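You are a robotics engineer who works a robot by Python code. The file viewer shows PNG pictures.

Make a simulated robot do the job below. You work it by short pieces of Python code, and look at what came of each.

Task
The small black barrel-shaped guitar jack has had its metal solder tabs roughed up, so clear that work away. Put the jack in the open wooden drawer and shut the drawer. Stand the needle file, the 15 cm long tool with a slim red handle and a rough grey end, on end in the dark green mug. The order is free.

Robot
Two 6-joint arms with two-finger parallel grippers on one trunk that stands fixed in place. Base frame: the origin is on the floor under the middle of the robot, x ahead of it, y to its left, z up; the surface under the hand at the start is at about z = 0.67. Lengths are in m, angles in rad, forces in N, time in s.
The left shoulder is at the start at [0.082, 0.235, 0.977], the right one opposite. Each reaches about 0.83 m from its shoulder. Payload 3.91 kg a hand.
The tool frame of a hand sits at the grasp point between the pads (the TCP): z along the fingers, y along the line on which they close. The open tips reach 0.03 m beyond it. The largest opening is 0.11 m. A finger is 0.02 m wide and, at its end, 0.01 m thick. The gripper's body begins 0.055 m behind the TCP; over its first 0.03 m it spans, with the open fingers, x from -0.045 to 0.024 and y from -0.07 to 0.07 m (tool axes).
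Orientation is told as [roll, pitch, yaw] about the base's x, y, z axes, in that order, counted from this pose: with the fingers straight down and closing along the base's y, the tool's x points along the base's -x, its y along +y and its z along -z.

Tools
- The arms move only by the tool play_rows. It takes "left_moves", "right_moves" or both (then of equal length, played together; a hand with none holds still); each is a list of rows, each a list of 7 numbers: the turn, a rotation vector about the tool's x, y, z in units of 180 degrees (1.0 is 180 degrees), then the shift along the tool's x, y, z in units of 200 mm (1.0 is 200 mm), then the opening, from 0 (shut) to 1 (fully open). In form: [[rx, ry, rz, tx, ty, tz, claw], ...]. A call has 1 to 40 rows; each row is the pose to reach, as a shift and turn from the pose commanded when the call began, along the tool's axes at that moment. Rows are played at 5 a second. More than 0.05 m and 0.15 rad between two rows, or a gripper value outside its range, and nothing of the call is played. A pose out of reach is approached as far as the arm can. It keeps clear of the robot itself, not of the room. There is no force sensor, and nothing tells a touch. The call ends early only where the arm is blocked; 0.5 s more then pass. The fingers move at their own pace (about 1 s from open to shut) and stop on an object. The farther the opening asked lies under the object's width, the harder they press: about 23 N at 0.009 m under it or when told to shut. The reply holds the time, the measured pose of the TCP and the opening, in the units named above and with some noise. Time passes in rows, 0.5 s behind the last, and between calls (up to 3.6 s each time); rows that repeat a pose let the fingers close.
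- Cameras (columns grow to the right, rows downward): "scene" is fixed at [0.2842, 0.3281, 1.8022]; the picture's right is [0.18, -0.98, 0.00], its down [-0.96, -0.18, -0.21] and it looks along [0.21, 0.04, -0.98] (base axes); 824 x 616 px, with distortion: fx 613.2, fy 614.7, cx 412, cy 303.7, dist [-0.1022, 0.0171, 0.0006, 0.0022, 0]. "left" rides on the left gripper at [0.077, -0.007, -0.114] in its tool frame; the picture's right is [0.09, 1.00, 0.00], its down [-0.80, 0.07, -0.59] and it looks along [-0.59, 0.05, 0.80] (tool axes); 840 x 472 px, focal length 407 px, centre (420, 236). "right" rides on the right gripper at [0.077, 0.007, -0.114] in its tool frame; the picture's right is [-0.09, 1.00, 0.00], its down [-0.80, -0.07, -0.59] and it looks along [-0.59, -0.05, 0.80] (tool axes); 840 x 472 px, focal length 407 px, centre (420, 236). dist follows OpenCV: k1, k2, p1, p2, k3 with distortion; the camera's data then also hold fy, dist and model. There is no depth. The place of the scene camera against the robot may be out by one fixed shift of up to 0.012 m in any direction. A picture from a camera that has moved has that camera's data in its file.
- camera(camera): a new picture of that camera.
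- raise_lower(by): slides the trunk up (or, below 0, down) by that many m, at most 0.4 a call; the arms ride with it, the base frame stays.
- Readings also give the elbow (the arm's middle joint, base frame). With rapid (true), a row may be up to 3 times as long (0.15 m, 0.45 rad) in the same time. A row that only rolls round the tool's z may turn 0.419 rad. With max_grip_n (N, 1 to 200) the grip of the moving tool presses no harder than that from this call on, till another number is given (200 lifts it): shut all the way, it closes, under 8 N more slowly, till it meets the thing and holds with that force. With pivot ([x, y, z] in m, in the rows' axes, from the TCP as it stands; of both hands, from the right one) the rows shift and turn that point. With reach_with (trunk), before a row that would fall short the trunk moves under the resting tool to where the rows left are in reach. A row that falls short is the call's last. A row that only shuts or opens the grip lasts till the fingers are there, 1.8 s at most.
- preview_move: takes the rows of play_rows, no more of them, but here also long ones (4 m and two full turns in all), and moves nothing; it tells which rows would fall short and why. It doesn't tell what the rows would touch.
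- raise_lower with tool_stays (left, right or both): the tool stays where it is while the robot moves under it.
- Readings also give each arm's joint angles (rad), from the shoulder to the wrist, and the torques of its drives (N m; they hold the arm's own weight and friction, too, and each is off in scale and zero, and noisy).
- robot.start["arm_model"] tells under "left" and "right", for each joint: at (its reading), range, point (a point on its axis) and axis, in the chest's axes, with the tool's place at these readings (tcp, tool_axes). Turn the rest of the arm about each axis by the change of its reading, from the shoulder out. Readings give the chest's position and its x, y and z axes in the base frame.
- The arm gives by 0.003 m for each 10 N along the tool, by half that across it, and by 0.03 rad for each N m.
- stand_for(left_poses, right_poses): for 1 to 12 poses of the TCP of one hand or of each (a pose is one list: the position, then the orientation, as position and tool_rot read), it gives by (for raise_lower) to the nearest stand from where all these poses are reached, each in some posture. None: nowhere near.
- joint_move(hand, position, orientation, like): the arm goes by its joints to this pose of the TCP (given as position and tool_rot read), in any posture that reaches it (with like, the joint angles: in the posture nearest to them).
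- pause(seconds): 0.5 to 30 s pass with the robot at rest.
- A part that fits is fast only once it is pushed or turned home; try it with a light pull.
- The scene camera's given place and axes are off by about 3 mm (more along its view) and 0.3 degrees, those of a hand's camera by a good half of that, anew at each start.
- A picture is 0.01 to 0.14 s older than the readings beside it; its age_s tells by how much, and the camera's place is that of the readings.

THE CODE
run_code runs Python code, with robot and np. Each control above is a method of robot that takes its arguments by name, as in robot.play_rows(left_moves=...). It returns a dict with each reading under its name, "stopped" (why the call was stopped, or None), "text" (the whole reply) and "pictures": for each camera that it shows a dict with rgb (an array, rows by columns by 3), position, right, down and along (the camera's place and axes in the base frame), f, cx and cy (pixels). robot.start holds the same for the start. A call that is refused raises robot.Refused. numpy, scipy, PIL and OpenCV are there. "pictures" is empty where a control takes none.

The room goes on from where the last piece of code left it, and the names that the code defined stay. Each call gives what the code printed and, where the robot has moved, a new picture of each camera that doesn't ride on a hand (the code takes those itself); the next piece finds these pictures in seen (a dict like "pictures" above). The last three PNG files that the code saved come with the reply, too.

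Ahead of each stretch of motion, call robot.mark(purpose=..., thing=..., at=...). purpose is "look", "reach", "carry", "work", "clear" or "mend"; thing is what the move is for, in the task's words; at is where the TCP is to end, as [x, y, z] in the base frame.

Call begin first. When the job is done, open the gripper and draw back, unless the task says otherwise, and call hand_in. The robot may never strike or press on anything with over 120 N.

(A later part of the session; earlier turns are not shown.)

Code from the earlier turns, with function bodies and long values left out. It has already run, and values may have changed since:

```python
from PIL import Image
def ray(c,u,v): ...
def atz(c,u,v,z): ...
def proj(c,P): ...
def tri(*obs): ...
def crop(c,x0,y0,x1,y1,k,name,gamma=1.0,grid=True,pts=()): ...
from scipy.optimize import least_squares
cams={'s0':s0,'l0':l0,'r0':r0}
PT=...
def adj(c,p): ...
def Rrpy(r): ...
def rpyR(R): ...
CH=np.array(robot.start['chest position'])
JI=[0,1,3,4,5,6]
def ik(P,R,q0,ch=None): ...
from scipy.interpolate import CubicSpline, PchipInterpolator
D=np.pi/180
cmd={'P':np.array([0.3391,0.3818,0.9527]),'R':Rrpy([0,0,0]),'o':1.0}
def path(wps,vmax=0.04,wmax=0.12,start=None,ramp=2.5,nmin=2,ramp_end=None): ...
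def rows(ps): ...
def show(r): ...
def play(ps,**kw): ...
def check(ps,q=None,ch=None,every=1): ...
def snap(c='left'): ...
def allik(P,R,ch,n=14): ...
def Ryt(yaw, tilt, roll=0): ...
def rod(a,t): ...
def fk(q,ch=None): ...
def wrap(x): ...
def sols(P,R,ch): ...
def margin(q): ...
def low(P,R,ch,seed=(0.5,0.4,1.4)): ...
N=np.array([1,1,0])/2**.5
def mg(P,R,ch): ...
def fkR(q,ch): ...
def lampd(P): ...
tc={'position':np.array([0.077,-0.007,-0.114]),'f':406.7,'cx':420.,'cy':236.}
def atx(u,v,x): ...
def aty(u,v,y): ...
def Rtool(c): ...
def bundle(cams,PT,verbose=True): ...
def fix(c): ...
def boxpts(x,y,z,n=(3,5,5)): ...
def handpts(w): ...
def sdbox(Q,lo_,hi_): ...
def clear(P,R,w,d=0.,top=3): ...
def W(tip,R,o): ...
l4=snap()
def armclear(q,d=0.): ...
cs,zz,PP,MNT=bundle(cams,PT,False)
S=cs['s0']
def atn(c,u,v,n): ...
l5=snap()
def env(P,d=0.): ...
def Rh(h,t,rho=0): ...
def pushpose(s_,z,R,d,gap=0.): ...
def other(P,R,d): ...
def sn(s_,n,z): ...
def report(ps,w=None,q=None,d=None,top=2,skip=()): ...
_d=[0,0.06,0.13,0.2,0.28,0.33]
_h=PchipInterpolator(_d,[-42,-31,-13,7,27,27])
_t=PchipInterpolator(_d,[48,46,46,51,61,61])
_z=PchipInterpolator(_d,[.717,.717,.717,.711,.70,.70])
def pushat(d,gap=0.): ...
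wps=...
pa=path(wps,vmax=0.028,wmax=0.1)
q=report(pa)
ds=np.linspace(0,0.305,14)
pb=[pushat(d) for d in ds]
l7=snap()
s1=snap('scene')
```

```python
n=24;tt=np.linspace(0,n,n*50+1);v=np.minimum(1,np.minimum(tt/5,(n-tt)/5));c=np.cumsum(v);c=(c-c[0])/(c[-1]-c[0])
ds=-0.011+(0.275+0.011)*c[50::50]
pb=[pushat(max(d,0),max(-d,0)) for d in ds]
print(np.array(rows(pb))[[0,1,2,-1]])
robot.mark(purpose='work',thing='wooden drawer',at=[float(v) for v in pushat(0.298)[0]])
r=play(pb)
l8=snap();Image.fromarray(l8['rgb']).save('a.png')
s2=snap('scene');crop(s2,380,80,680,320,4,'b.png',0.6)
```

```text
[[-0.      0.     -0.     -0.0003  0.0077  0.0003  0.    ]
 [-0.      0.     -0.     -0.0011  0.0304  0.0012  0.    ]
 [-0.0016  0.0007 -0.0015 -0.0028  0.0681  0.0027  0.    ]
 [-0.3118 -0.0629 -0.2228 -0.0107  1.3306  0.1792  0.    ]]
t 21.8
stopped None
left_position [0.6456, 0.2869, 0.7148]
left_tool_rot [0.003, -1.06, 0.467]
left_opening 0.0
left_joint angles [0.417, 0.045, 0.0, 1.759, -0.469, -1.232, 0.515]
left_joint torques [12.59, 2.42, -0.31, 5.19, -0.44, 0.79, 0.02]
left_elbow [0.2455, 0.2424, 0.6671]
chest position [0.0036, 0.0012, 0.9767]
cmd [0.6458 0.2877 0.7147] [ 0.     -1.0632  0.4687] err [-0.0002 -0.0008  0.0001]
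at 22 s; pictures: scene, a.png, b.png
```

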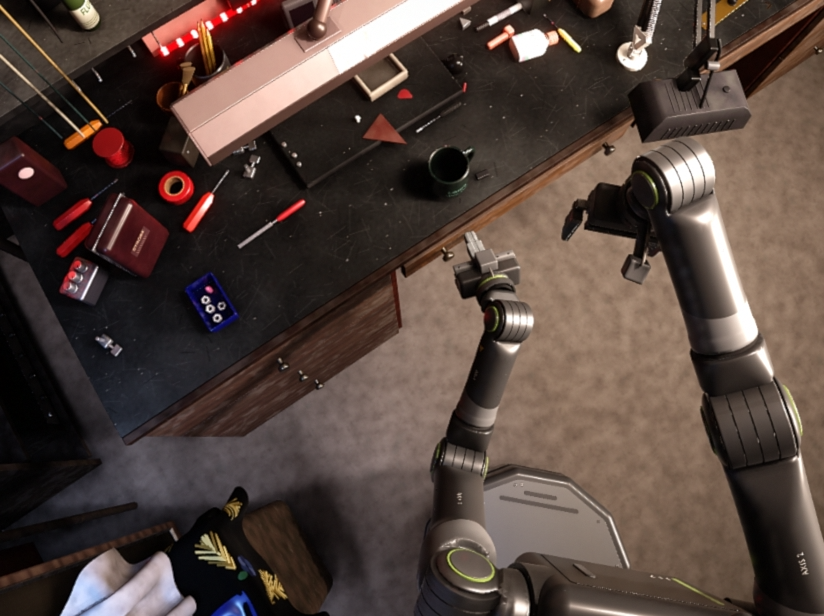

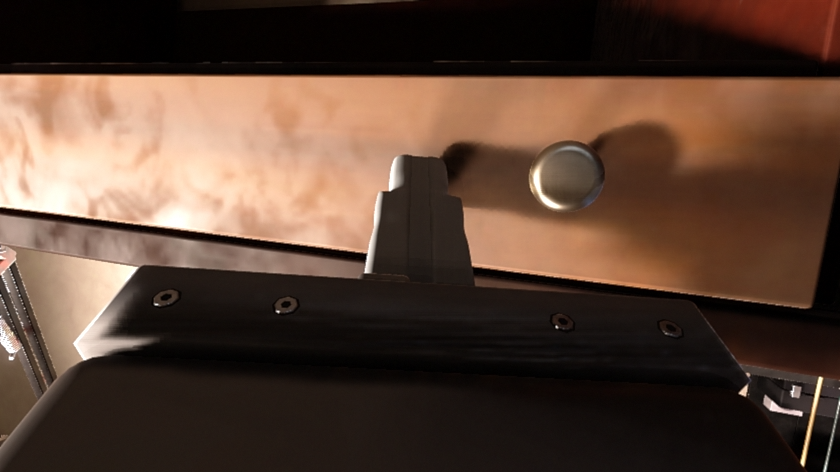

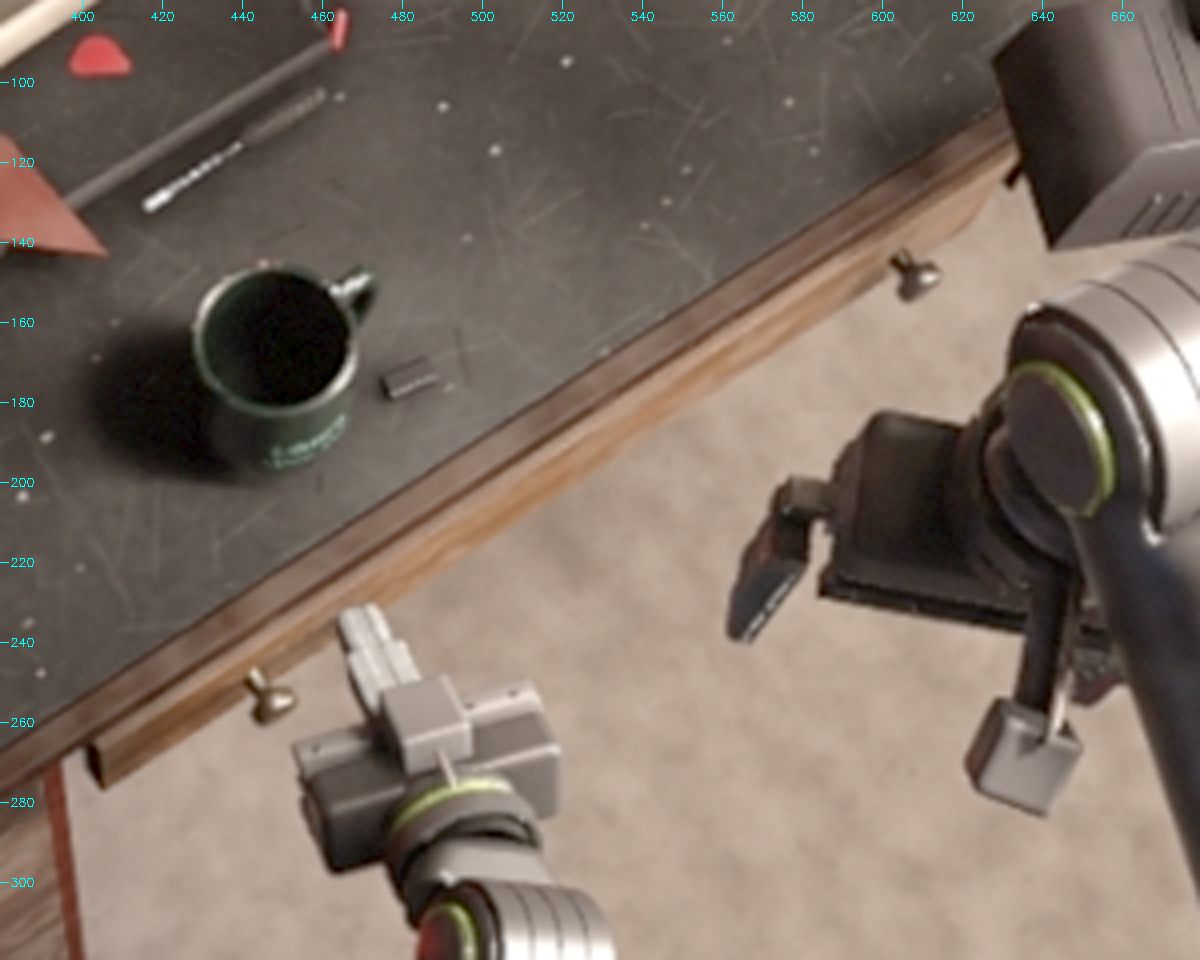

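```python
kb=tri((S,447.7,255.3),(fix(l8),567.5,176));print('knob',kb,'travel',(kb[0]-PP['knobL'])@N)
print('face n',atz(S,405,276.5,0.6592)@N)
ps=path([pushat(0.298)],vmax=0.005,ramp=2);print(len(ps))
r=play(ps);print('err n',(np.array(r['left_position'])-cmd['P'])@N)
l9=snap();crop(l9,420,0,840,400,2,'a.png',0.5)
s3=snap('scene');crop(s3,370,190,520,310,7,'b.png',0.6)
```

```text
knob (array([0.6234, 0.3318, 0.6962]), [0.0012, 0.0012]) travel 0.27761213459322254
face n 0.6951836730842589
7
t 23.8
stopped None
left_position [0.6482, 0.2895, 0.7165]
left_tool_rot [-0.017, -1.039, 0.49]
left_opening 0.0
left_joint angles [0.435, 0.072, 0.0, 1.728, -0.435, -1.246, 0.538]
left_joint torques [19.8, 18.2, -0.37, 2.24, -4.74, 4.06, -0.04]
left_elbow [0.2487, 0.2488, 0.671]
chest position [-0.0009, -0.0026, 0.9786]
cmd [0.6621 0.3039 0.7145] [-0.     -1.0647  0.4712] err [-0.0139 -0.0144  0.002 ]
err n -0.02000475462878778
at 24 s; pictures: scene, a.png, b.png
```

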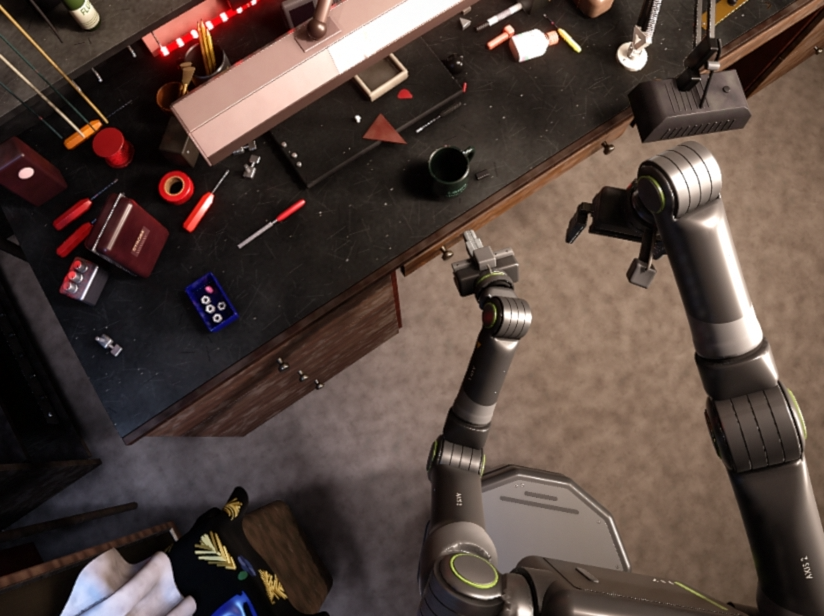

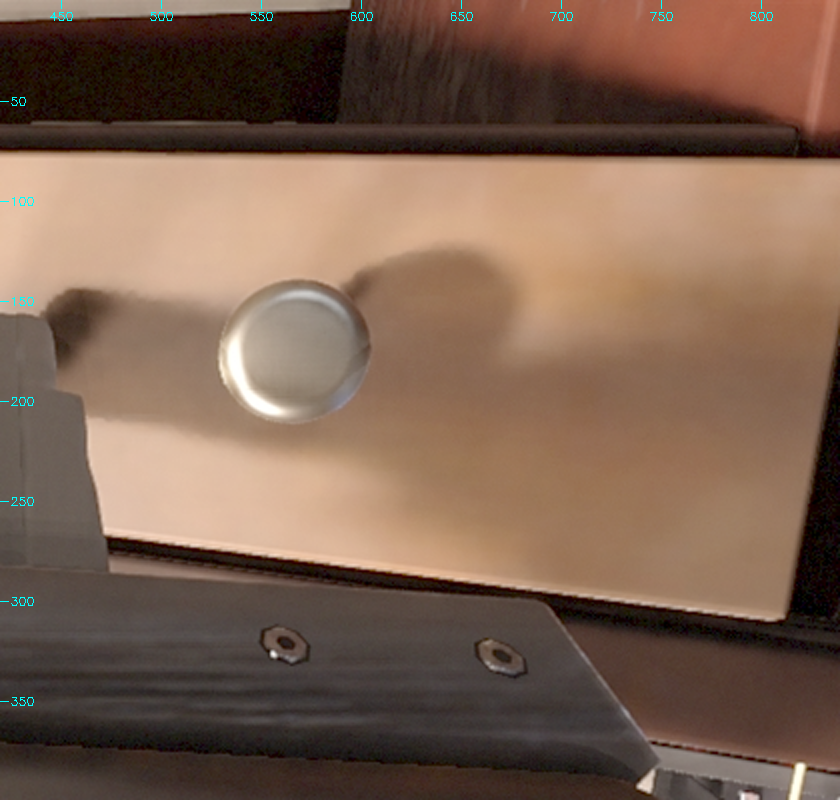

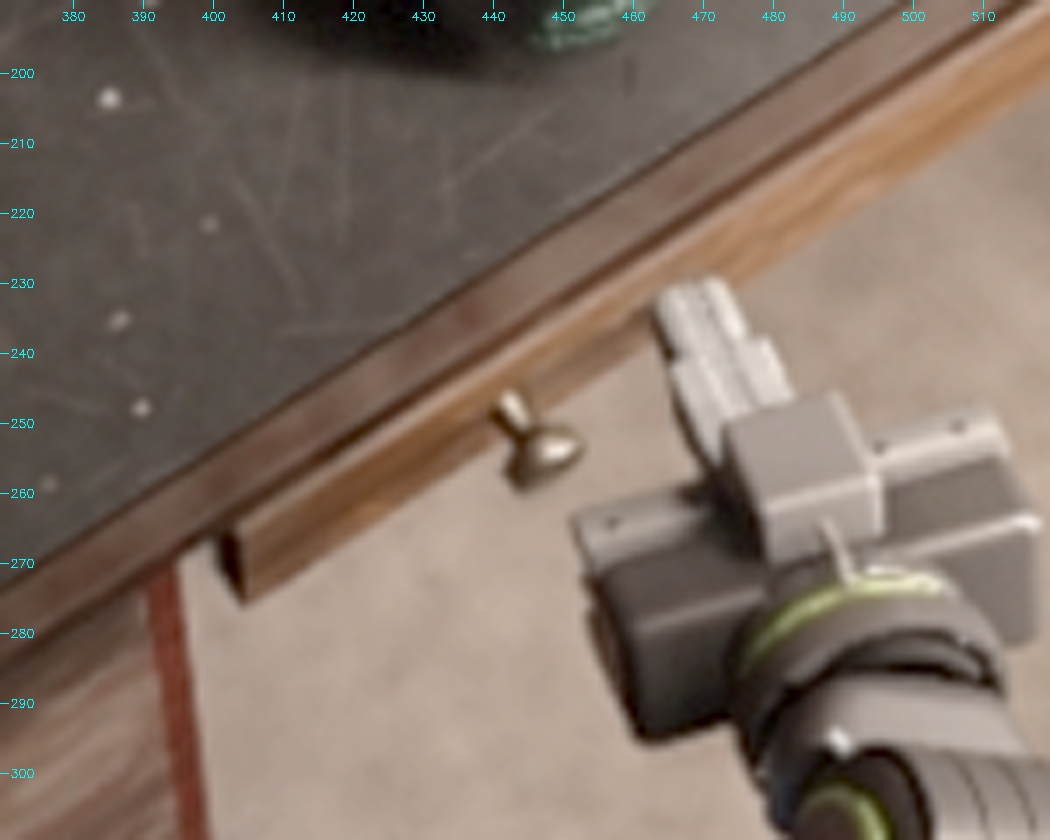

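```python
qn=np.array(r['left_joint angles']);dt=np.array([19.8,18.2,0,2.24,-4.74,4.06,0])-np.array([12.59,2.42,0,5.19,-0.44,0.79,0])
def tipfk(q): p,R,_=fk(q);return p+0.03*R[:,2]
J=np.array([(tipfk(qn+1e-5*np.eye(7)[i])-tipfk(qn))/1e-5 for i in JI]);print('force',np.linalg.lstsq(J,dt[JI],rcond=None)[0])
crop(l7,460,170,840,330,3,'a.png',0.55)
crop(l5,480,200,840,400,3,'b.png',0.55)
c1=cs['l1'];FT=PP['ftip'];FN=PP['fneck'];A=(FN-FT)/np.linalg.norm(FN-FT);print(A,np.arctan2(A[1],A[0])/D)
for L_ in(0.085,0.115,0.14,0.15): print(L_,FT+L_*A,proj(c1,FT+L_*A),proj(S,FT+L_*A))
for L_ in (0.108,0.115):
  for ro in (6,7,8,9):
    R=Ryt(-44,3,ro);G=FT+L_*A;P=G+0.0045*R[:,2]-0.03*R[:,2];print(L_,ro,mg(P,R,CH),low(P,R,CH))
```

```text
force [42.0005 32.3625 -1.7282]
[ 0.7181 -0.6931  0.0629] -43.98313004979528
0.085 [0.6126 0.6465 0.7659] [428.8793 238.3315] [276.9263 219.5039]
0.115 [0.6341 0.6258 0.7678] [408.1381 255.5432] [290.5396 210.0198]
0.14 [0.6521 0.6084 0.7694] [392.5895 268.4461] [301.8765 202.1435]
0.15 [0.6592 0.6015 0.77  ] [386.7604 273.2833] [306.4086 199.0004]
0.108 6   0.13(J4) [ 1.2763  0.8802  0.      0.1664  0.4082 -1.5318 -1.3927]
0.108 7   0.30(J4) [ 1.1817  0.8856  0.      0.3396  0.46   -1.5989 -1.3448]
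0.108 8   0.39(J6) [ 1.134   0.8894  0.      0.4264  0.4848 -1.6219 -1.3176]
0.108 9   0.37(J6) [ 1.097   0.8929  0.      0.4933  0.503  -1.6346 -1.2951]
0.115 6   none     None
0.115 7   0.27(J4) [ 1.2053  0.8739  0.      0.3074  0.4432 -1.5841 -1.3445]
0.115 8   0.37(J4) [ 1.1526  0.8777  0.      0.4041  0.4701 -1.6125 -1.3153]
0.115 9   0.38(J6) [ 1.1136  0.881   0.      0.4751  0.4889 -1.6277 -1.2922]
at 24 s; pictures: a.png, b.png
```

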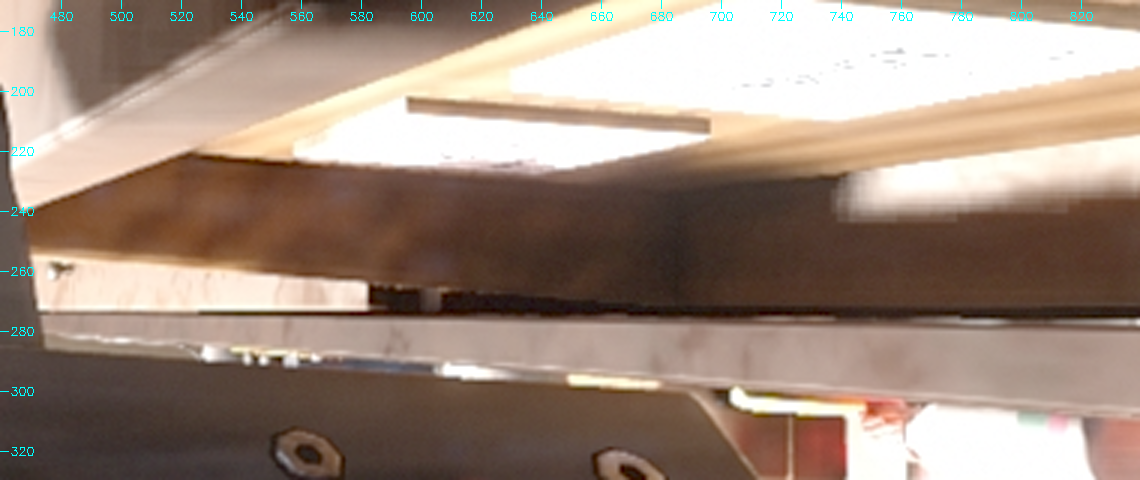

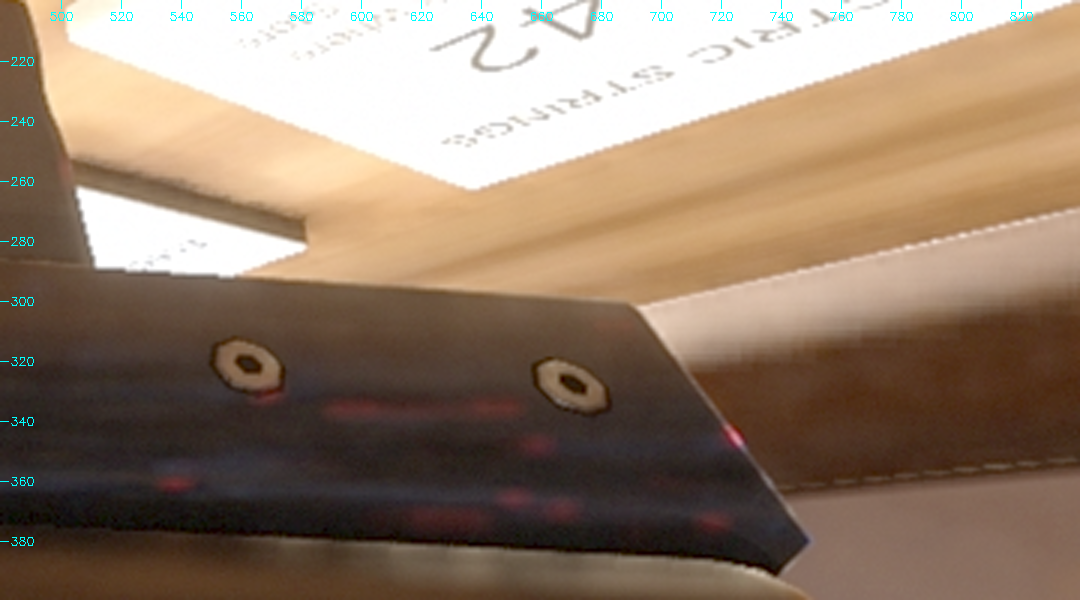

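```python
def line2d(obs):
    A_=[];b=[]
    for c,u,v in obs:
        o,d=ray(c,u,v);o2=np.array([o@N,o[2]]);d2=np.array([d@N,d[2]]);d2/=np.linalg.norm(d2);nn=np.array([-d2[1],d2[0]]);A_.append(nn);b.append(nn@o2)
    x=np.linalg.lstsq(np.array(A_),np.array(b),rcond=None)[0];return x,np.array(A_)@x-b
print('rail lower edge',line2d([(fix(l4),800,209),(fix(l5),800,277),(fix(l7),800,220.5)]))
print('lip lower edge',line2d([(fix(l4),800,265),(fix(l5),800,356),(fix(l7),800,276.5)]))
print('panel face',atz(S,404.3,275.7,0.6592)@N)
DC=0.28
G=FT+0.112*A;G[2]=0.767
RF=Ryt(-44,3,8)
HOV=W(G+[-0.009,-0.009,0.036],Ryt(-44,3,9.5),0.25)
tp=cmd['P']+0.03*cmd['R'][:,2]
wps=[W(tp-0.05*N+[0,0,0.004],Rh(25,60),0),W([0.607,0.33,0.775],Rh(14,49),0.1),W([0.588,0.47,0.815],Ryt(-14,22,14),0.25),W([0.61,0.585,0.815],Ryt(-39,6,12),0.25),HOV]
pf=path(wps,vmax=0.036,wmax=0.12)
report(pf,d=DC)
print(robot.preview_move(left_moves=rows(pf))['text'])
```

```text
rail lower edge (array([0.8152, 0.6719]), array([-0.0005,  0.0008, -0.0003]))
lip lower edge (array([0.7011, 0.7371]), array([-0.0003,  0.0006, -0.0003]))
panel face 0.6972745165393479
0 [0.681 0.31  0.7  ] n0.701 h27 t61 o0.00 [ 0.44  0.09  1.7  -0.44 -1.21  0.54] m0.49 e0.000 L0.44 [(-0.0082, 'tip-panel'), (0.0109, 'fing-panel')] (0.1379, 'fore-knob')
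1 [0.668 0.294 0.701] n0.680 h26 t61 o0.00 [ 0.42  0.04  1.75 -0.47 -1.23  0.51] m0.44 e0.000 L0.46 [(0.0099, 'tip-panel'), (0.0265, 'fing-knob')] (0.1559, 'fore-knob')
2 [0.642 0.282 0.709] n0.653 h24 t59 o0.00 [ 0.38  0.01  1.88 -0.43 -1.3   0.42] m0.41 e0.000 L0.47 [(0.0294, 'tip-knob'), (0.036, 'tip-panel')] (0.1809, 'fore-knob')
3 [0.625 0.296 0.734] n0.651 h20 t56 o0.04 [ 0.4   0.13  1.99 -0.25 -1.47  0.38] m0.53 e0.000 L0.44 [(0.0231, 'tip-knob'), (0.0363, 'tip-bench')] (0.1927, 'fore-bench')
4 [0.613 0.313 0.759] n0.655 h17 t52 o0.07 [ 0.44  0.28  2.05 -0.04 -1.63  0.39] m0.38 e0.000 L0.41 [(0.031, 'tip-bench'), (0.0426, 'tip-knob')] (0.1925, 'fore-bench')
5 [0.606 0.337 0.779] n0.666 h13 t48 o0.11 [ 0.49  0.47  2.06  0.21 -1.73  0.43] m0.28 e0.000 L0.37 [(0.0297, 'tip-bench'), (0.0473, 'tip-panel')] (0.1733, 'fore-bench')
6 [0.601 0.361 0.791] n0.680 h12 t43 o0.15 [ 0.52  0.61  2.02  0.41 -1.77  0.41] m0.23 e0.000 L0.34 [(0.028, 'tip-bench'), (0.0524, 'tip-panel')] (0.1522, 'upper-bench')
7 [0.597 0.384 0.8  ] n0.694 h12 t39 o0.18 [ 0.56  0.72  1.97  0.55 -1.8   0.35] m0.21 e0.000 L0.30 [(0.0348, 'tip-bench'), (0.0584, 'fing-bench')] (0.1321, 'upper-bench')
8 [0.594 0.406 0.806] n0.707 h12 t35 o0.21 [ 0.59  0.8   1.9   0.65 -1.82  0.25] m0.18 e0.000 L0.28 [(0.0391, 'tip-bench'), (0.0644, 'fing-bench')] (0.1214, 'upper-bench')
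9 [0.591 0.429 0.811] n0.722 h14 t31 o0.23 [ 0.61  0.86  1.83  0.73 -1.85  0.13] m0.16 e0.000 L0.25 [(0.0425, 'tip-bench'), (0.0667, 'fing-bench')] (0.1167, 'upper-bench')
10 [0.589 0.454 0.814] n0.738 h16 t28 o0.25 [ 0.64  0.9   1.75  0.78 -1.86 -0.01] m0.14 e0.000 L0.22 [(0.0453, 'tip-bench'), (0.069, 'fing-bench')] (0.1157, 'upper-bench')
11 [0.588 0.481 0.815] n0.756 h18 t25 o0.25 [ 0.66  0.94  1.65  0.81 -1.87 -0.17] m0.13 e0.000 L0.20 [(0.0463, 'tip-bench'), (0.0701, 'tip-ped')] (0.1167, 'upper-bench')
12 [0.591 0.508 0.815] n0.777 h19 t22 o0.25 [ 0.7   0.96  1.53  0.82 -1.88 -0.36] m0.13 e0.000 L0.17 [(0.0471, 'tip-bench'), (0.0708, 'tip-ped')] (0.1182, 'upper-bench')
13 [0.596 0.535 0.815] n0.800 h20 t19 o0.25 [ 0.75  0.97  1.38  0.8  -1.89 -0.57] m0.12 e0.000 L0.14 [(0.0479, 'tip-bench'), (0.0717, 'tip-ped')] (0.1202, 'upper-bench')
14 [0.604 0.565 0.815] n0.827 h22 t15 o0.25 [ 0.84  0.96  1.19  0.75 -1.88 -0.8 ] m0.12 e0.000 L0.11 [(0.0489, 'tip-bench'), (0.0726, 'tip-ped')] (0.1247, 'upper-bench')
15 [0.613 0.596 0.813] n0.855 h25 t12 o0.25 [ 0.95  0.94  0.95  0.65 -1.86 -1.04] m0.15 e0.000 L0.07 [(0.048, 'tip-bench'), (0.0718, 'tip-ped')] (0.1351, 'upper-bench')
16 [0.621 0.613 0.806] n0.872 h28 t11 o0.25 [ 1.03  0.93  0.76  0.57 -1.8  -1.18] m0.21 e0.000 L0.06 [(0.0413, 'tip-bench'), (0.065, 'tip-ped')] (0.1459, 'upper-bench')
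17 [0.623 0.619 0.803] n0.878 h28 t10 o0.25 [ 1.07  0.92  0.68  0.54 -1.78 -1.22] m0.23 e0.000 L0.05 [(0.039, 'tip-bench'), (0.0627, 'tip-ped')] (0.1515, 'upper-bench')
every row is in reach
at 24 s; pictures: scene
```

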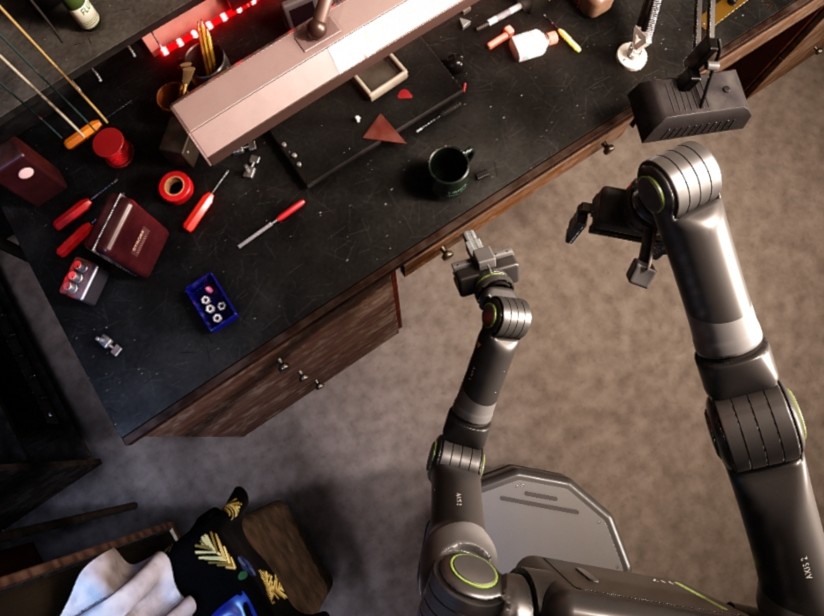

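```python
print('runner end n',[(z,(atz(cs['l0'],420,260,z)@N).round(4),(atz(cs['l0'],436,250,z)@N).round(4)) for z in(0.655,0.665)])
robot.mark(purpose='reach',thing='needle file',at=[float(v) for v in G+0.0045*RF[:,2]-0.03*RF[:,2]])
r=play(pf)
l10=snap();Image.fromarray(l10['rgb']).save('a.png')
crop(l10,330,0,530,230,4,'c.png',0.7)
s4=snap('scene');crop(s4,370,80,680,320,3,'b.png',0.6)
print('face n',atz(S,404.3,275.7,0.6592)@N)
```

```text
runner end n [(0.655, np.float64(0.7169), np.float64(0.7172)), (0.665, np.float64(0.7104), np.float64(0.7108))]
t 28.5
stopped None
left_position [0.6172, 0.6167, 0.8329]
left_tool_rot [0.163, -0.054, -0.775]
left_opening 0.0275
left_joint angles [1.045, 0.93, 0.0, 0.738, 0.564, -1.803, -1.199]
left_joint torques [16.61, 10.69, -0.32, 4.22, 0.07, 0.08, 0.04]
left_elbow [0.3411, 0.4779, 0.9231]
chest position [0.0047, 0.0031, 0.9767]
cmd [0.6184 0.6164 0.8325] [ 0.166  -0.0516 -0.7766] err [-0.0012  0.0003  0.0004]
face n 0.6972745165393479
at 29 s; pictures: scene, a.png, c.png, b.png
```

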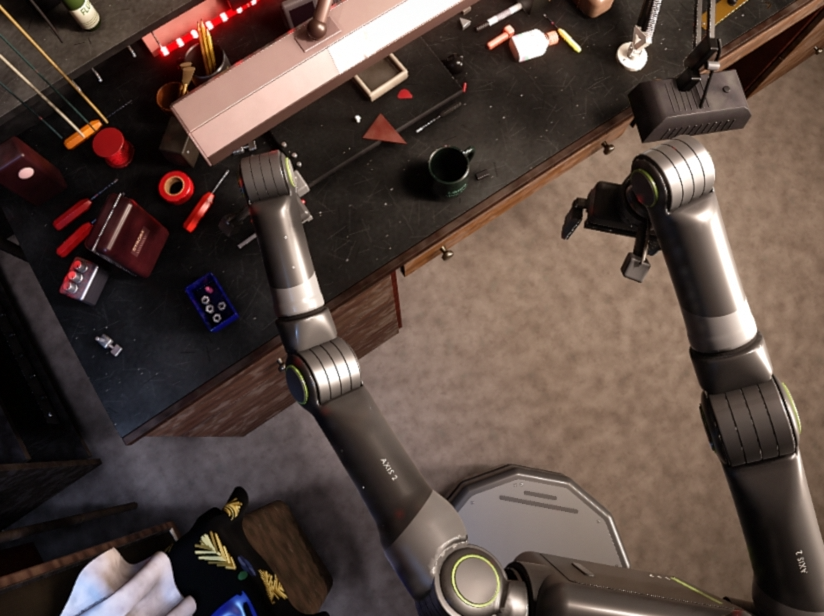

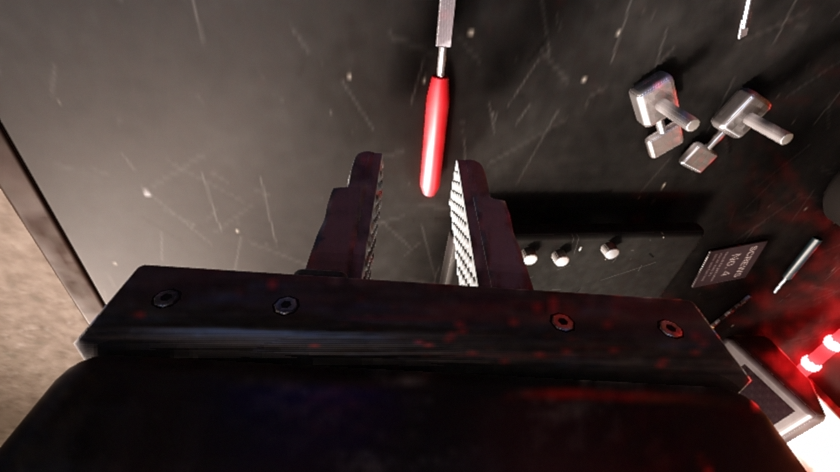

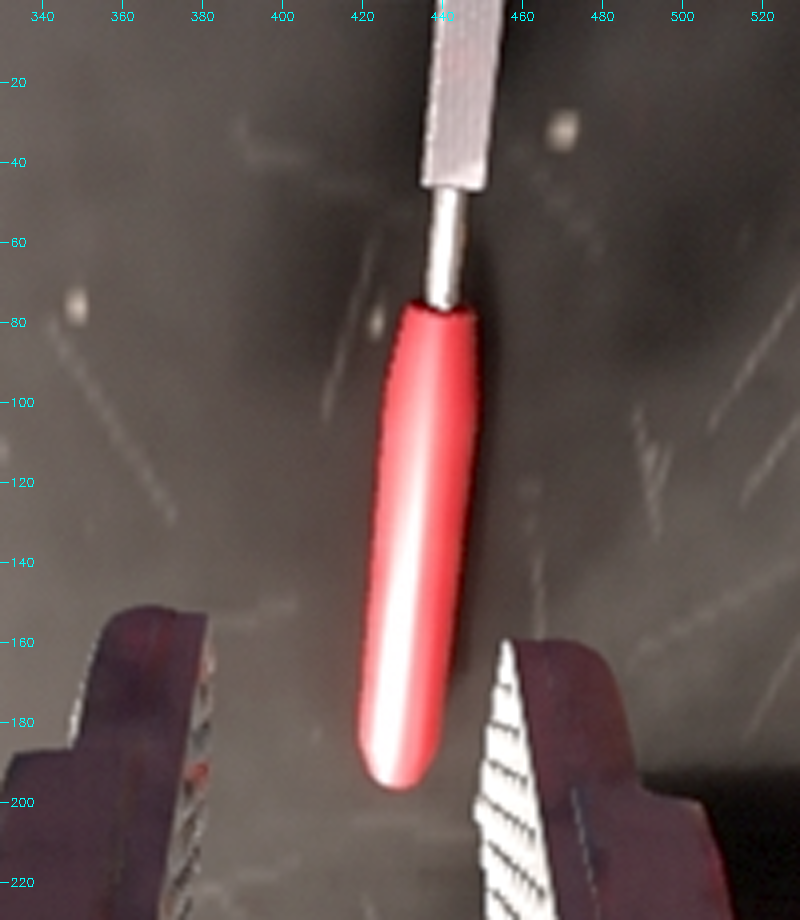

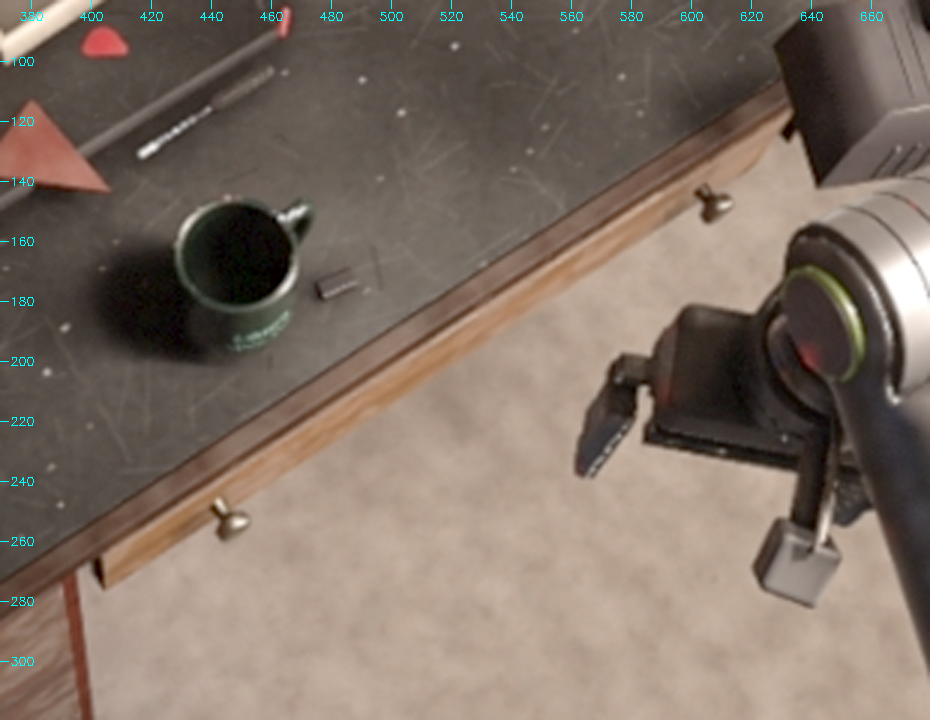

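```python
cams['l10']=l10
PT['sp10'][1].append(('l10',348.7,75.8));PT['sp11'][1].append(('l10',470.2,32));PT['sp12'][1].append(('l10',584,79))
PT['sp14']=('b',[('l1',421.5,232),('l10',423.5,80)])
PT['fneck'][1].append(('l10',439.8,75.5));PT['fsh'][1].append(('l10',442.5,46))
cs,zz,PP,MNT=bundle(cams,PT,False);S=cs['s0'];ZB=zz[0]
for k in('sp10','sp11','sp12','sp14','ftip','fsh','fneck'): print(k,PP[k],[np.linalg.norm(proj(cs[c],PP[k])-[u,v]).round(1).item() for c,u,v in PT[k][1]])
def redmask(c,box):
    im=c['rgb'].astype(float);m=np.zeros(im.shape[:2],bool);x0,y0,x1,y1=box
    sub=im[y0:y1,x0:x1];m[y0:y1,x0:x1]=(sub[...,0]>100)&((sub[...,0]>1.5*sub[...,1])|(sub[...,0]>200));return m
m=redmask(l10,(412,78,452,198));c=cs['l10'];mid=[]
for v in range(85,190,10):
    xs=np.where(m[v])[0];xs=xs[xs<452];u0,u1=xs.min()-.5,xs.max()+.5
    a,b=atz(c,u0,v,0.766),atz(c,u1,v,0.766);mid.append(((u0+u1)/2,v));print(v,u0,u1,(a+b)/2,'w %.4f'%np.linalg.norm(a-b))
# axis as the meet of the two view planes
def plane(c,p,q):
    o,a=ray(c,*p);_,b=ray(c,*q);n=np.cross(a,b);return n/np.linalg.norm(n),o
nA,oA=plane(cs['l1'],(429.3,238),(392,269.3))
for uv in mid[1::3]:
    o,d=ray(c,*uv);P=o+d*((oA-o)@nA)/(d@nA);print('axis',P,np.linalg.norm(P-PP['ftip']))
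print('end',atz(c,428.5,196.5,0.768))
```

```text
cost 11.649077827131636 z [0.7595 0.6756] sd [0.0012 0.0015] mount [ 0.0003  0.0011 -0.0004  0.     -0.0012 -0.0011]
s0 [-0.0022  0.005   0.0077  0.0015  0.0012  0.0023]
l0 [ 0.0002 -0.0001  0.0002 -0.0003 -0.0008 -0.0002]
r0 [ 0.0001  0.0008 -0.0003  0.0018  0.0005 -0.0021]
l1 [-0.0001  0.0002 -0.0002  0.0001  0.0005  0.0004]
l4 [-0.0001  0.0001 -0.0001  0.      0.0002  0.0001]
l10 [ 0.     -0.0003  0.0002 -0.0002 -0.0002 -0.0001]
sp10 [0.5886 0.6179 0.7595] [0.3, 0.3, 0.2]
sp11 [0.6094 0.6682 0.7595] [0.3, 0.2, 0.1]
sp12 [0.6629 0.6986 0.7595] [0.3, 0.1, 0.1]
sp14 [0.6118 0.641  0.7595] [0.1, 0.0]
ftip [0.5514 0.706  0.7603] [0.1, 0.0]
fsh [0.6042 0.656  0.7647] [0.3, 0.2, 0.1]
fneck [0.6128 0.6479 0.7651] [0.3, 0.6, 0.3]
85 428.5 447.5 [0.6152 0.6451 0.766 ] w 0.0084
95 425.5 448.5 [0.6184 0.6421 0.766 ] w 0.0103
105 424.5 448.5 [0.6219 0.6392 0.766 ] w 0.0110
115 423.5 447.5 [0.6253 0.636  0.766 ] w 0.0111
125 423.5 446.5 [0.629  0.6329 0.766 ] w 0.0109
135 422.5 444.5 [0.6326 0.6293 0.766 ] w 0.0106
145 421.5 443.5 [0.6364 0.6258 0.766 ] w 0.0108
155 420.5 442.5 [0.6403 0.6222 0.766 ] w 0.0109
165 419.5 441.5 [0.6444 0.6184 0.766 ] w 0.0111
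175 418.5 440.5 [0.6486 0.6145 0.766 ] w 0.0113
185 418.5 439.5 [0.6531 0.6106 0.766 ] w 0.0110
axis [0.6187 0.642  0.7654] 0.09300855935221608
axis [0.6293 0.6328 0.7655] 0.10704435822392902
axis [0.6398 0.6223 0.7669] 0.12192530596142051
axis [0.6522 0.611  0.7675] 0.13872849157124428
end [0.6573 0.6066 0.768 ]
at 29 s; pictures: none, as the robot has not moved
```

```python
G=np.array([0.634,0.6281,0.766]);RF=Ryt(-43.2,3,7.8)
TF=G+0.0039*RF[:,2];PF=TF-0.03*RF[:,2];print(TF,mg(PF,RF,CH))
ps=path([(PF-0.016*RF[:,2],RF,0.195),(PF,RF,0.195)],vmax=0.009,ramp=2,ramp_end=3)
ps=[(P,R,0.195) for P,R,o in ps]
report(ps,d=DC,top=1)
pv=robot.preview_move(left_moves=rows(ps));print(pv['text']);assert 'short' not in pv['text']
robot.mark(purpose='reach',thing='needle file',at=[float(v) for v in PF])
r=play(ps)
l11=snap();crop(l11,310,60,530,290,4,'a.png',0.7)
```

```text
[0.6345 0.6283 0.7621]   0.32(J4)
0 [0.624 0.62  0.801] n0.879 h28 t10 o0.20 [ 1.08  0.92  0.66  0.53 -1.77 -1.23] m0.24 e0.000 L0.05 [(0.0382, 'tip-bench')] (0.1531, 'upper-bench')
1 [0.626 0.622 0.796] n0.883 h27 t9 o0.20 [ 1.1   0.91  0.6   0.51 -1.74 -1.25] m0.27 e0.000 L0.05 [(0.0335, 'tip-bench')] (0.1573, 'upper-bench')
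2 [0.629 0.625 0.79 ] n0.887 h26 t9 o0.20 [ 1.14  0.9   0.51  0.49 -1.7  -1.28] m0.31 e0.000 L0.05 [(0.0267, 'tip-bench')] (0.1632, 'upper-bench')
3 [0.632 0.627 0.782] n0.890 h26 t8 o0.20 [ 1.16  0.89  0.44  0.47 -1.66 -1.3 ] m0.35 e0.000 L0.05 [(0.0193, 'tip-bench')] (0.1675, 'fore-bench')
4 [0.633 0.628 0.774] n0.892 h26 t8 o0.20 [ 1.17  0.89  0.4   0.46 -1.63 -1.31] m0.36 e0.000 L0.05 [(0.0114, 'tip-bench')] (0.1662, 'fore-bench')
5 [0.634 0.628 0.767] n0.893 h26 t8 o0.20 [ 1.18  0.88  0.37  0.46 -1.61 -1.31] m0.34 e0.000 L0.05 [(0.0048, 'tip-bench')] (0.164, 'fore-bench')
6 [0.634 0.628 0.763] n0.893 h26 t8 o0.20 [ 1.17  0.88  0.36  0.46 -1.6  -1.32] m0.33 e0.000 L0.05 [(0.0008, 'tip-bench')] (0.1622, 'fore-bench')
7 [0.635 0.628 0.762] n0.893 h26 t8 o0.20 [ 1.17  0.88  0.36  0.46 -1.59 -1.32] m0.32 e0.000 L0.05 [(-0.0005, 'tip-bench')] (0.1615, 'fore-bench')
every row is in reach
t 30.4
stopped None
left_position [0.6317, 0.6273, 0.7928]
left_tool_rot [0.138, -0.05, -0.764]
left_opening 0.0211
left_joint angles [1.131, 0.885, 0.0, 0.457, 0.483, -1.641, -1.29]
left_joint torques [16.21, 7.96, -0.42, 4.05, 0.23, -0.06, 0.08]
left_elbow [0.3596, 0.4601, 0.9428]
chest position [0.0046, 0.0028, 0.9767]
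cmd [0.6306 0.6265 0.7918] [ 0.1363 -0.0519 -0.7611] err [0.0011 0.0008 0.001 ]
at 30 s; pictures: scene, a.png
```

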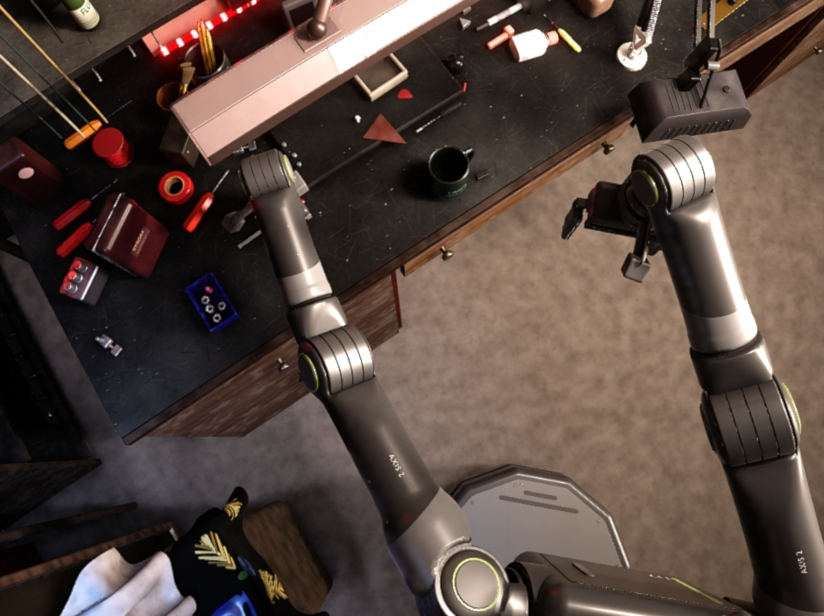

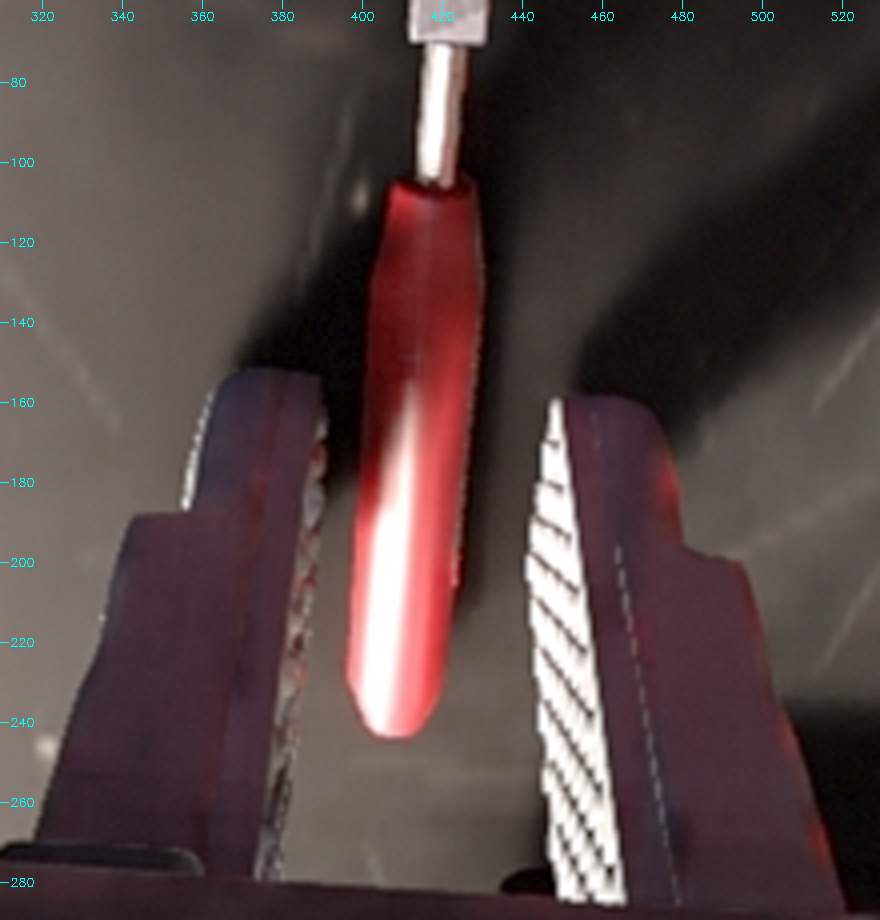

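```python
PF2=PF+np.array([-0.0008,-0.0008,-0.0007])
r=play([(PF2,RF,0.0)]*3,max_grip_n=23)
l12=snap();crop(l12,310,0,530,290,3,'a.png',0.7)
```

```text
t 31.2
stopped None
left_position [0.6307, 0.6257, 0.7931]
left_tool_rot [0.137, -0.049, -0.765]
left_opening 0.0094
left_joint angles [1.117, 0.887, 0.0, 0.48, 0.49, -1.651, -1.281]
left_joint torques [16.49, 8.43, -0.46, 4.13, 0.29, -0.01, 0.05]
left_elbow [0.3585, 0.4589, 0.9369]
chest position [0.0045, 0.0028, 0.9766]
cmd [0.6298 0.6257 0.7911] [ 0.1363 -0.0519 -0.7611] err [0.0009 0.     0.002 ]
at 31 s; pictures: scene, a.png
```

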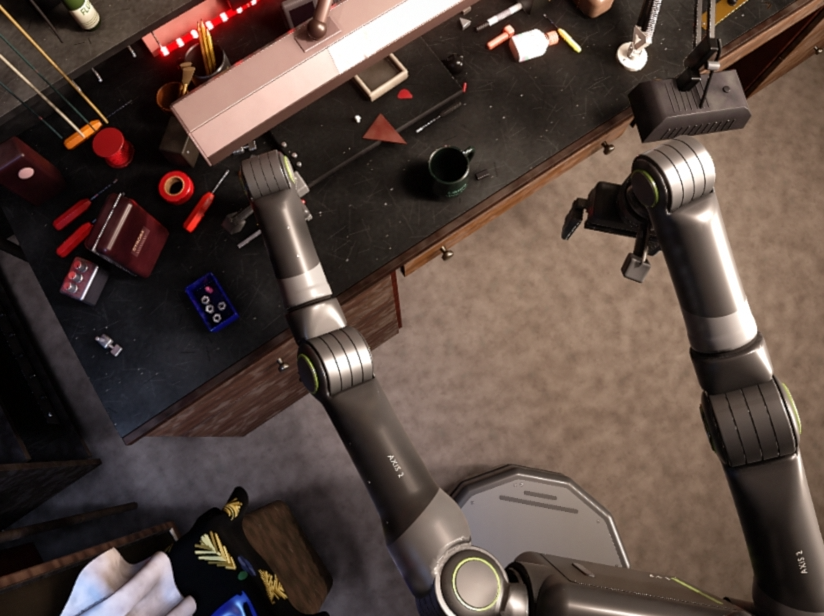

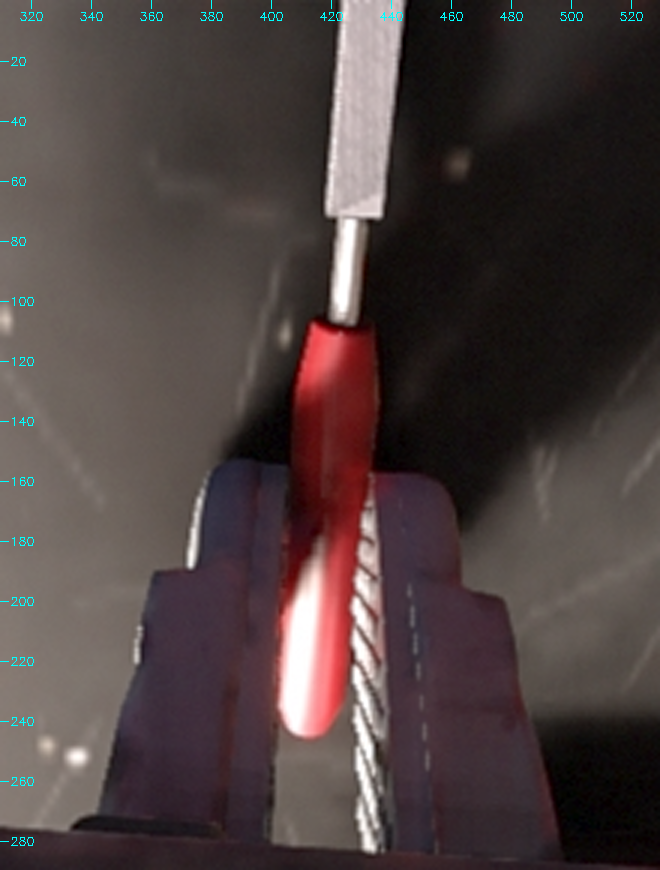

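```python
rimS=[(428.2,164),(468.9,165),(448,145.6),(449,183.2),(434,151.5),(434.5,177.5),(463,177.5)]
rimR=[(657,209.5),(675,189.5),(700,180),(724,181),(736.3,198),(733.5,212),(715.5,232),(693,242.5)]
def rres(x):
    return [np.hypot(*(atz(c,u,v,x[2])[:2]-x[:2]))-x[3] for c,pts in((S,rimS),(cs['r0'],rimR)) for u,v in pts]
o=least_squares(rres,[0.737,0.357,0.842,0.034]);print('mug',o.x,np.abs(o.fun).max());MUG=o.x
print('base near edge',[(np.hypot(*(atz(S,*p,ZB)[:2]-MUG[:2]))).round(4) for p in((449,197.5),(460,195))])
Pm=np.array(r['left_position']);Rm=Rrpy(r['left_tool_rot'])
print('tip in tool',Rm.T@(np.array([0.5514,0.706,0.7607])-Pm),'neck',Rm.T@(np.array([0.6128,0.6479,0.7652])-Pm))
tcf=adj(tc,MNT)
def inhand(u,v):
    o,d=ray(tcf,u,v);return o+d*(0-o[1])/d[1]
def inhandz(u,v,z):
    o,d=ray(tcf,u,v);return o+d*(z-o[2])/d[2]
print(inhandz(427.7,72,0.028),inhandz(423.8,107,0.028),inhandz(412.5,245,0.026),inhandz(434,0,0.029))
FTt=np.array([0.1135,0.0,0.0285]);FEt=np.array([-0.033,0,0.0265])
def filepose(tip,h,beta,ro=0):
    R=Ryt(h,90-beta,ro);return (np.array(tip)-R@FTt,R,0.)
HM=-38;hM=np.array([np.cos(HM*D),np.sin(HM*D),0]);MC=np.array([MUG[0],MUG[1],0])
pre=filepose(MC+0.006*hM+[0,0,0.858],HM,22)
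wps=[(PF2+[-0.012,-0.012,0.03],Ryt(-43,4,9.5),0),W([0.635,0.565,0.875],Ryt(-41,22,13),0),W([0.70,0.45,0.95],Ryt(-39,52,6),0),pre]
pm=path(wps,vmax=0.03,wmax=0.10)
report(pm,d=DC,w=0.01,top=1)
for P,R,o in pm:
    t=P+R@FTt;print(t.round(3),'mug dist %.3f'%np.hypot(*(t[:2]-MUG[:2])))
print(robot.preview_move(left_moves=rows(pm))['text'])
```

```text
mug [0.74   0.3582 0.8406 0.0353] 0.0014721717377783189
base near edge [np.float64(0.0282), np.float64(0.0339)]
tip in tool [ 0.1143 -0.0007  0.027 ] neck [ 0.0296 -0.      0.0267]
[ 0.0407 -0.      0.028 ] [ 0.0287 -0.0002  0.028 ] [-0.0315  0.0006  0.026 ] [ 0.0616 -0.0002  0.029 ]
0 [0.631 0.626 0.766] n0.889 h26 t9 o0.00 [ 1.12  0.89  0.47  0.49 -1.65 -1.28] m0.36 e0.000 L0.06 [(0.0044, 'tip-bench')] (0.1542, 'fore-bench')
1 [0.624 0.62  0.781] n0.880 h25 t10 o0.00 [ 1.05  0.91  0.64  0.55 -1.73 -1.22] m0.28 e0.000 L0.06 [(0.0188, 'tip-bench')] (0.1469, 'upper-bench')
2 [0.624 0.609 0.806] n0.872 h19 t12 o0.00 [ 1.02  0.93  0.78  0.61 -1.79 -1.16] m0.22 e0.000 L0.06 [(0.0429, 'tip-bench')] (0.1443, 'upper-bench')
3 [0.627 0.596 0.832] n0.864 h6 t15 o0.00 [ 1.    0.97  0.89  0.72 -1.81 -1.09] m0.20 e0.000 L0.06 [(0.0676, 'tip-bench')] (0.1449, 'upper-bench')
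4 [0.631 0.582 0.853] n0.858 h-4 t20 o0.00 [ 0.97  1.    0.96  0.84 -1.8  -1.03] m0.21 e0.000 L0.06 [(0.0882, 'tip-bench')] (0.1465, 'upper-bench')
5 [0.634 0.567 0.872] n0.850 h-11 t25 o0.00 [ 0.96  1.03  1.03  0.95 -1.78 -0.97] m0.23 e0.000 L0.06 [(0.1062, 'tip-bench')] (0.1481, 'upper-bench')
6 [0.64 0.55 0.89] n0.841 h-17 t29 o0.00 [ 0.95  1.05  1.07  1.06 -1.74 -0.91] m0.26 e0.000 L0.06 [(0.1229, 'tip-bench')] (0.1498, 'upper-bench')
7 [0.649 0.531 0.906] n0.835 h-22 t34 o0.00 [ 0.95  1.05  1.09  1.14 -1.71 -0.86] m0.30 e0.000 L0.06 [(0.1385, 'tip-bench')] (0.1513, 'upper-bench')
8 [0.66  0.512 0.921] n0.829 h-26 t39 o0.00 [ 0.97  1.04  1.09  1.21 -1.67 -0.83] m0.34 e0.000 L0.06 [(0.1241, 'tip-mug')] (0.1519, 'upper-bench')
9 [0.673 0.492 0.934] n0.824 h-30 t44 o0.00 [ 0.98  1.03  1.09  1.27 -1.62 -0.79] m0.39 e0.000 L0.06 [(0.1006, 'tip-mug')] (0.1513, 'upper-bench')
10 [0.688 0.47  0.945] n0.818 h-33 t48 o0.00 [ 0.99  1.    1.09  1.32 -1.56 -0.76] m0.44 e0.000 L0.07 [(0.0905, 'tip-mug')] (0.1488, 'upper-bench')
11 [0.703 0.444 0.951] n0.812 h-35 t53 o0.00 [ 0.99  0.96  1.1   1.36 -1.5  -0.73] m0.51 e0.000 L0.07 [(0.0966, 'tip-mug')] (0.1436, 'upper-bench')
12 [0.719 0.419 0.955] n0.805 h-36 t57 o0.00 [ 0.99  0.92  1.11  1.37 -1.43 -0.69] m0.58 e0.000 L0.08 [(0.1002, 'tip-mug')] (0.1382, 'upper-bench')
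13 [0.735 0.394 0.958] n0.798 h-37 t61 o0.00 [ 1.    0.87  1.12  1.37 -1.37 -0.67] m0.64 e0.000 L0.09 [(0.1032, 'tip-mug')] (0.1341, 'upper-bench')
14 [0.751 0.369 0.96 ] n0.792 h-37 t64 o0.00 [ 1.01  0.82  1.11  1.35 -1.32 -0.65] m0.69 e0.000 L0.10 [(0.1056, 'tip-mug')] (0.1315, 'upper-bench')
15 [0.766 0.346 0.962] n0.787 h-38 t66 o0.00 [ 1.03  0.76  1.1   1.33 -1.27 -0.64] m0.74 e0.000 L0.11 [(0.0944, 'cam-mug')] (0.1308, 'upper-bench')
16 [0.776 0.332 0.962] n0.784 h-38 t68 o0.00 [ 1.04  0.73  1.08  1.32 -1.24 -0.63] m0.76 e0.000 L0.11 [(0.0798, 'cam-mug')] (0.1265, 'fore-mug')
17 [0.779 0.327 0.963] n0.783 h-38 t68 o0.00 [ 1.04  0.72  1.08  1.31 -1.23 -0.63] m0.77 e0.000 L0.11 [(0.0741, 'cam-mug')] (0.1225, 'fore-mug')
[0.549 0.704 0.762] mug dist 0.395
[0.542 0.698 0.776] mug dist 0.394
[0.542 0.687 0.797] mug dist 0.384
[0.547 0.674 0.813] mug dist 0.370
[0.553 0.66  0.825] mug dist 0.355
[0.56  0.644 0.834] mug dist 0.338
[0.57  0.624 0.841] mug dist 0.316
[0.582 0.603 0.848] mug dist 0.291
[0.598 0.58  0.854] mug dist 0.263
[0.615 0.555 0.859] mug dist 0.233
[0.635 0.526 0.862] mug dist 0.199
[0.655 0.495 0.862] mug dist 0.161
[0.675 0.464 0.86 ] mug dist 0.124
[0.694 0.434 0.859] mug dist 0.088
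[0.713 0.404 0.859] mug dist 0.053
[0.73  0.377 0.858] mug dist 0.021
[0.741 0.36  0.858] mug dist 0.002
[0.745 0.354 0.858] mug dist 0.006
every row is in reach
at 31 s; pictures: scene
```

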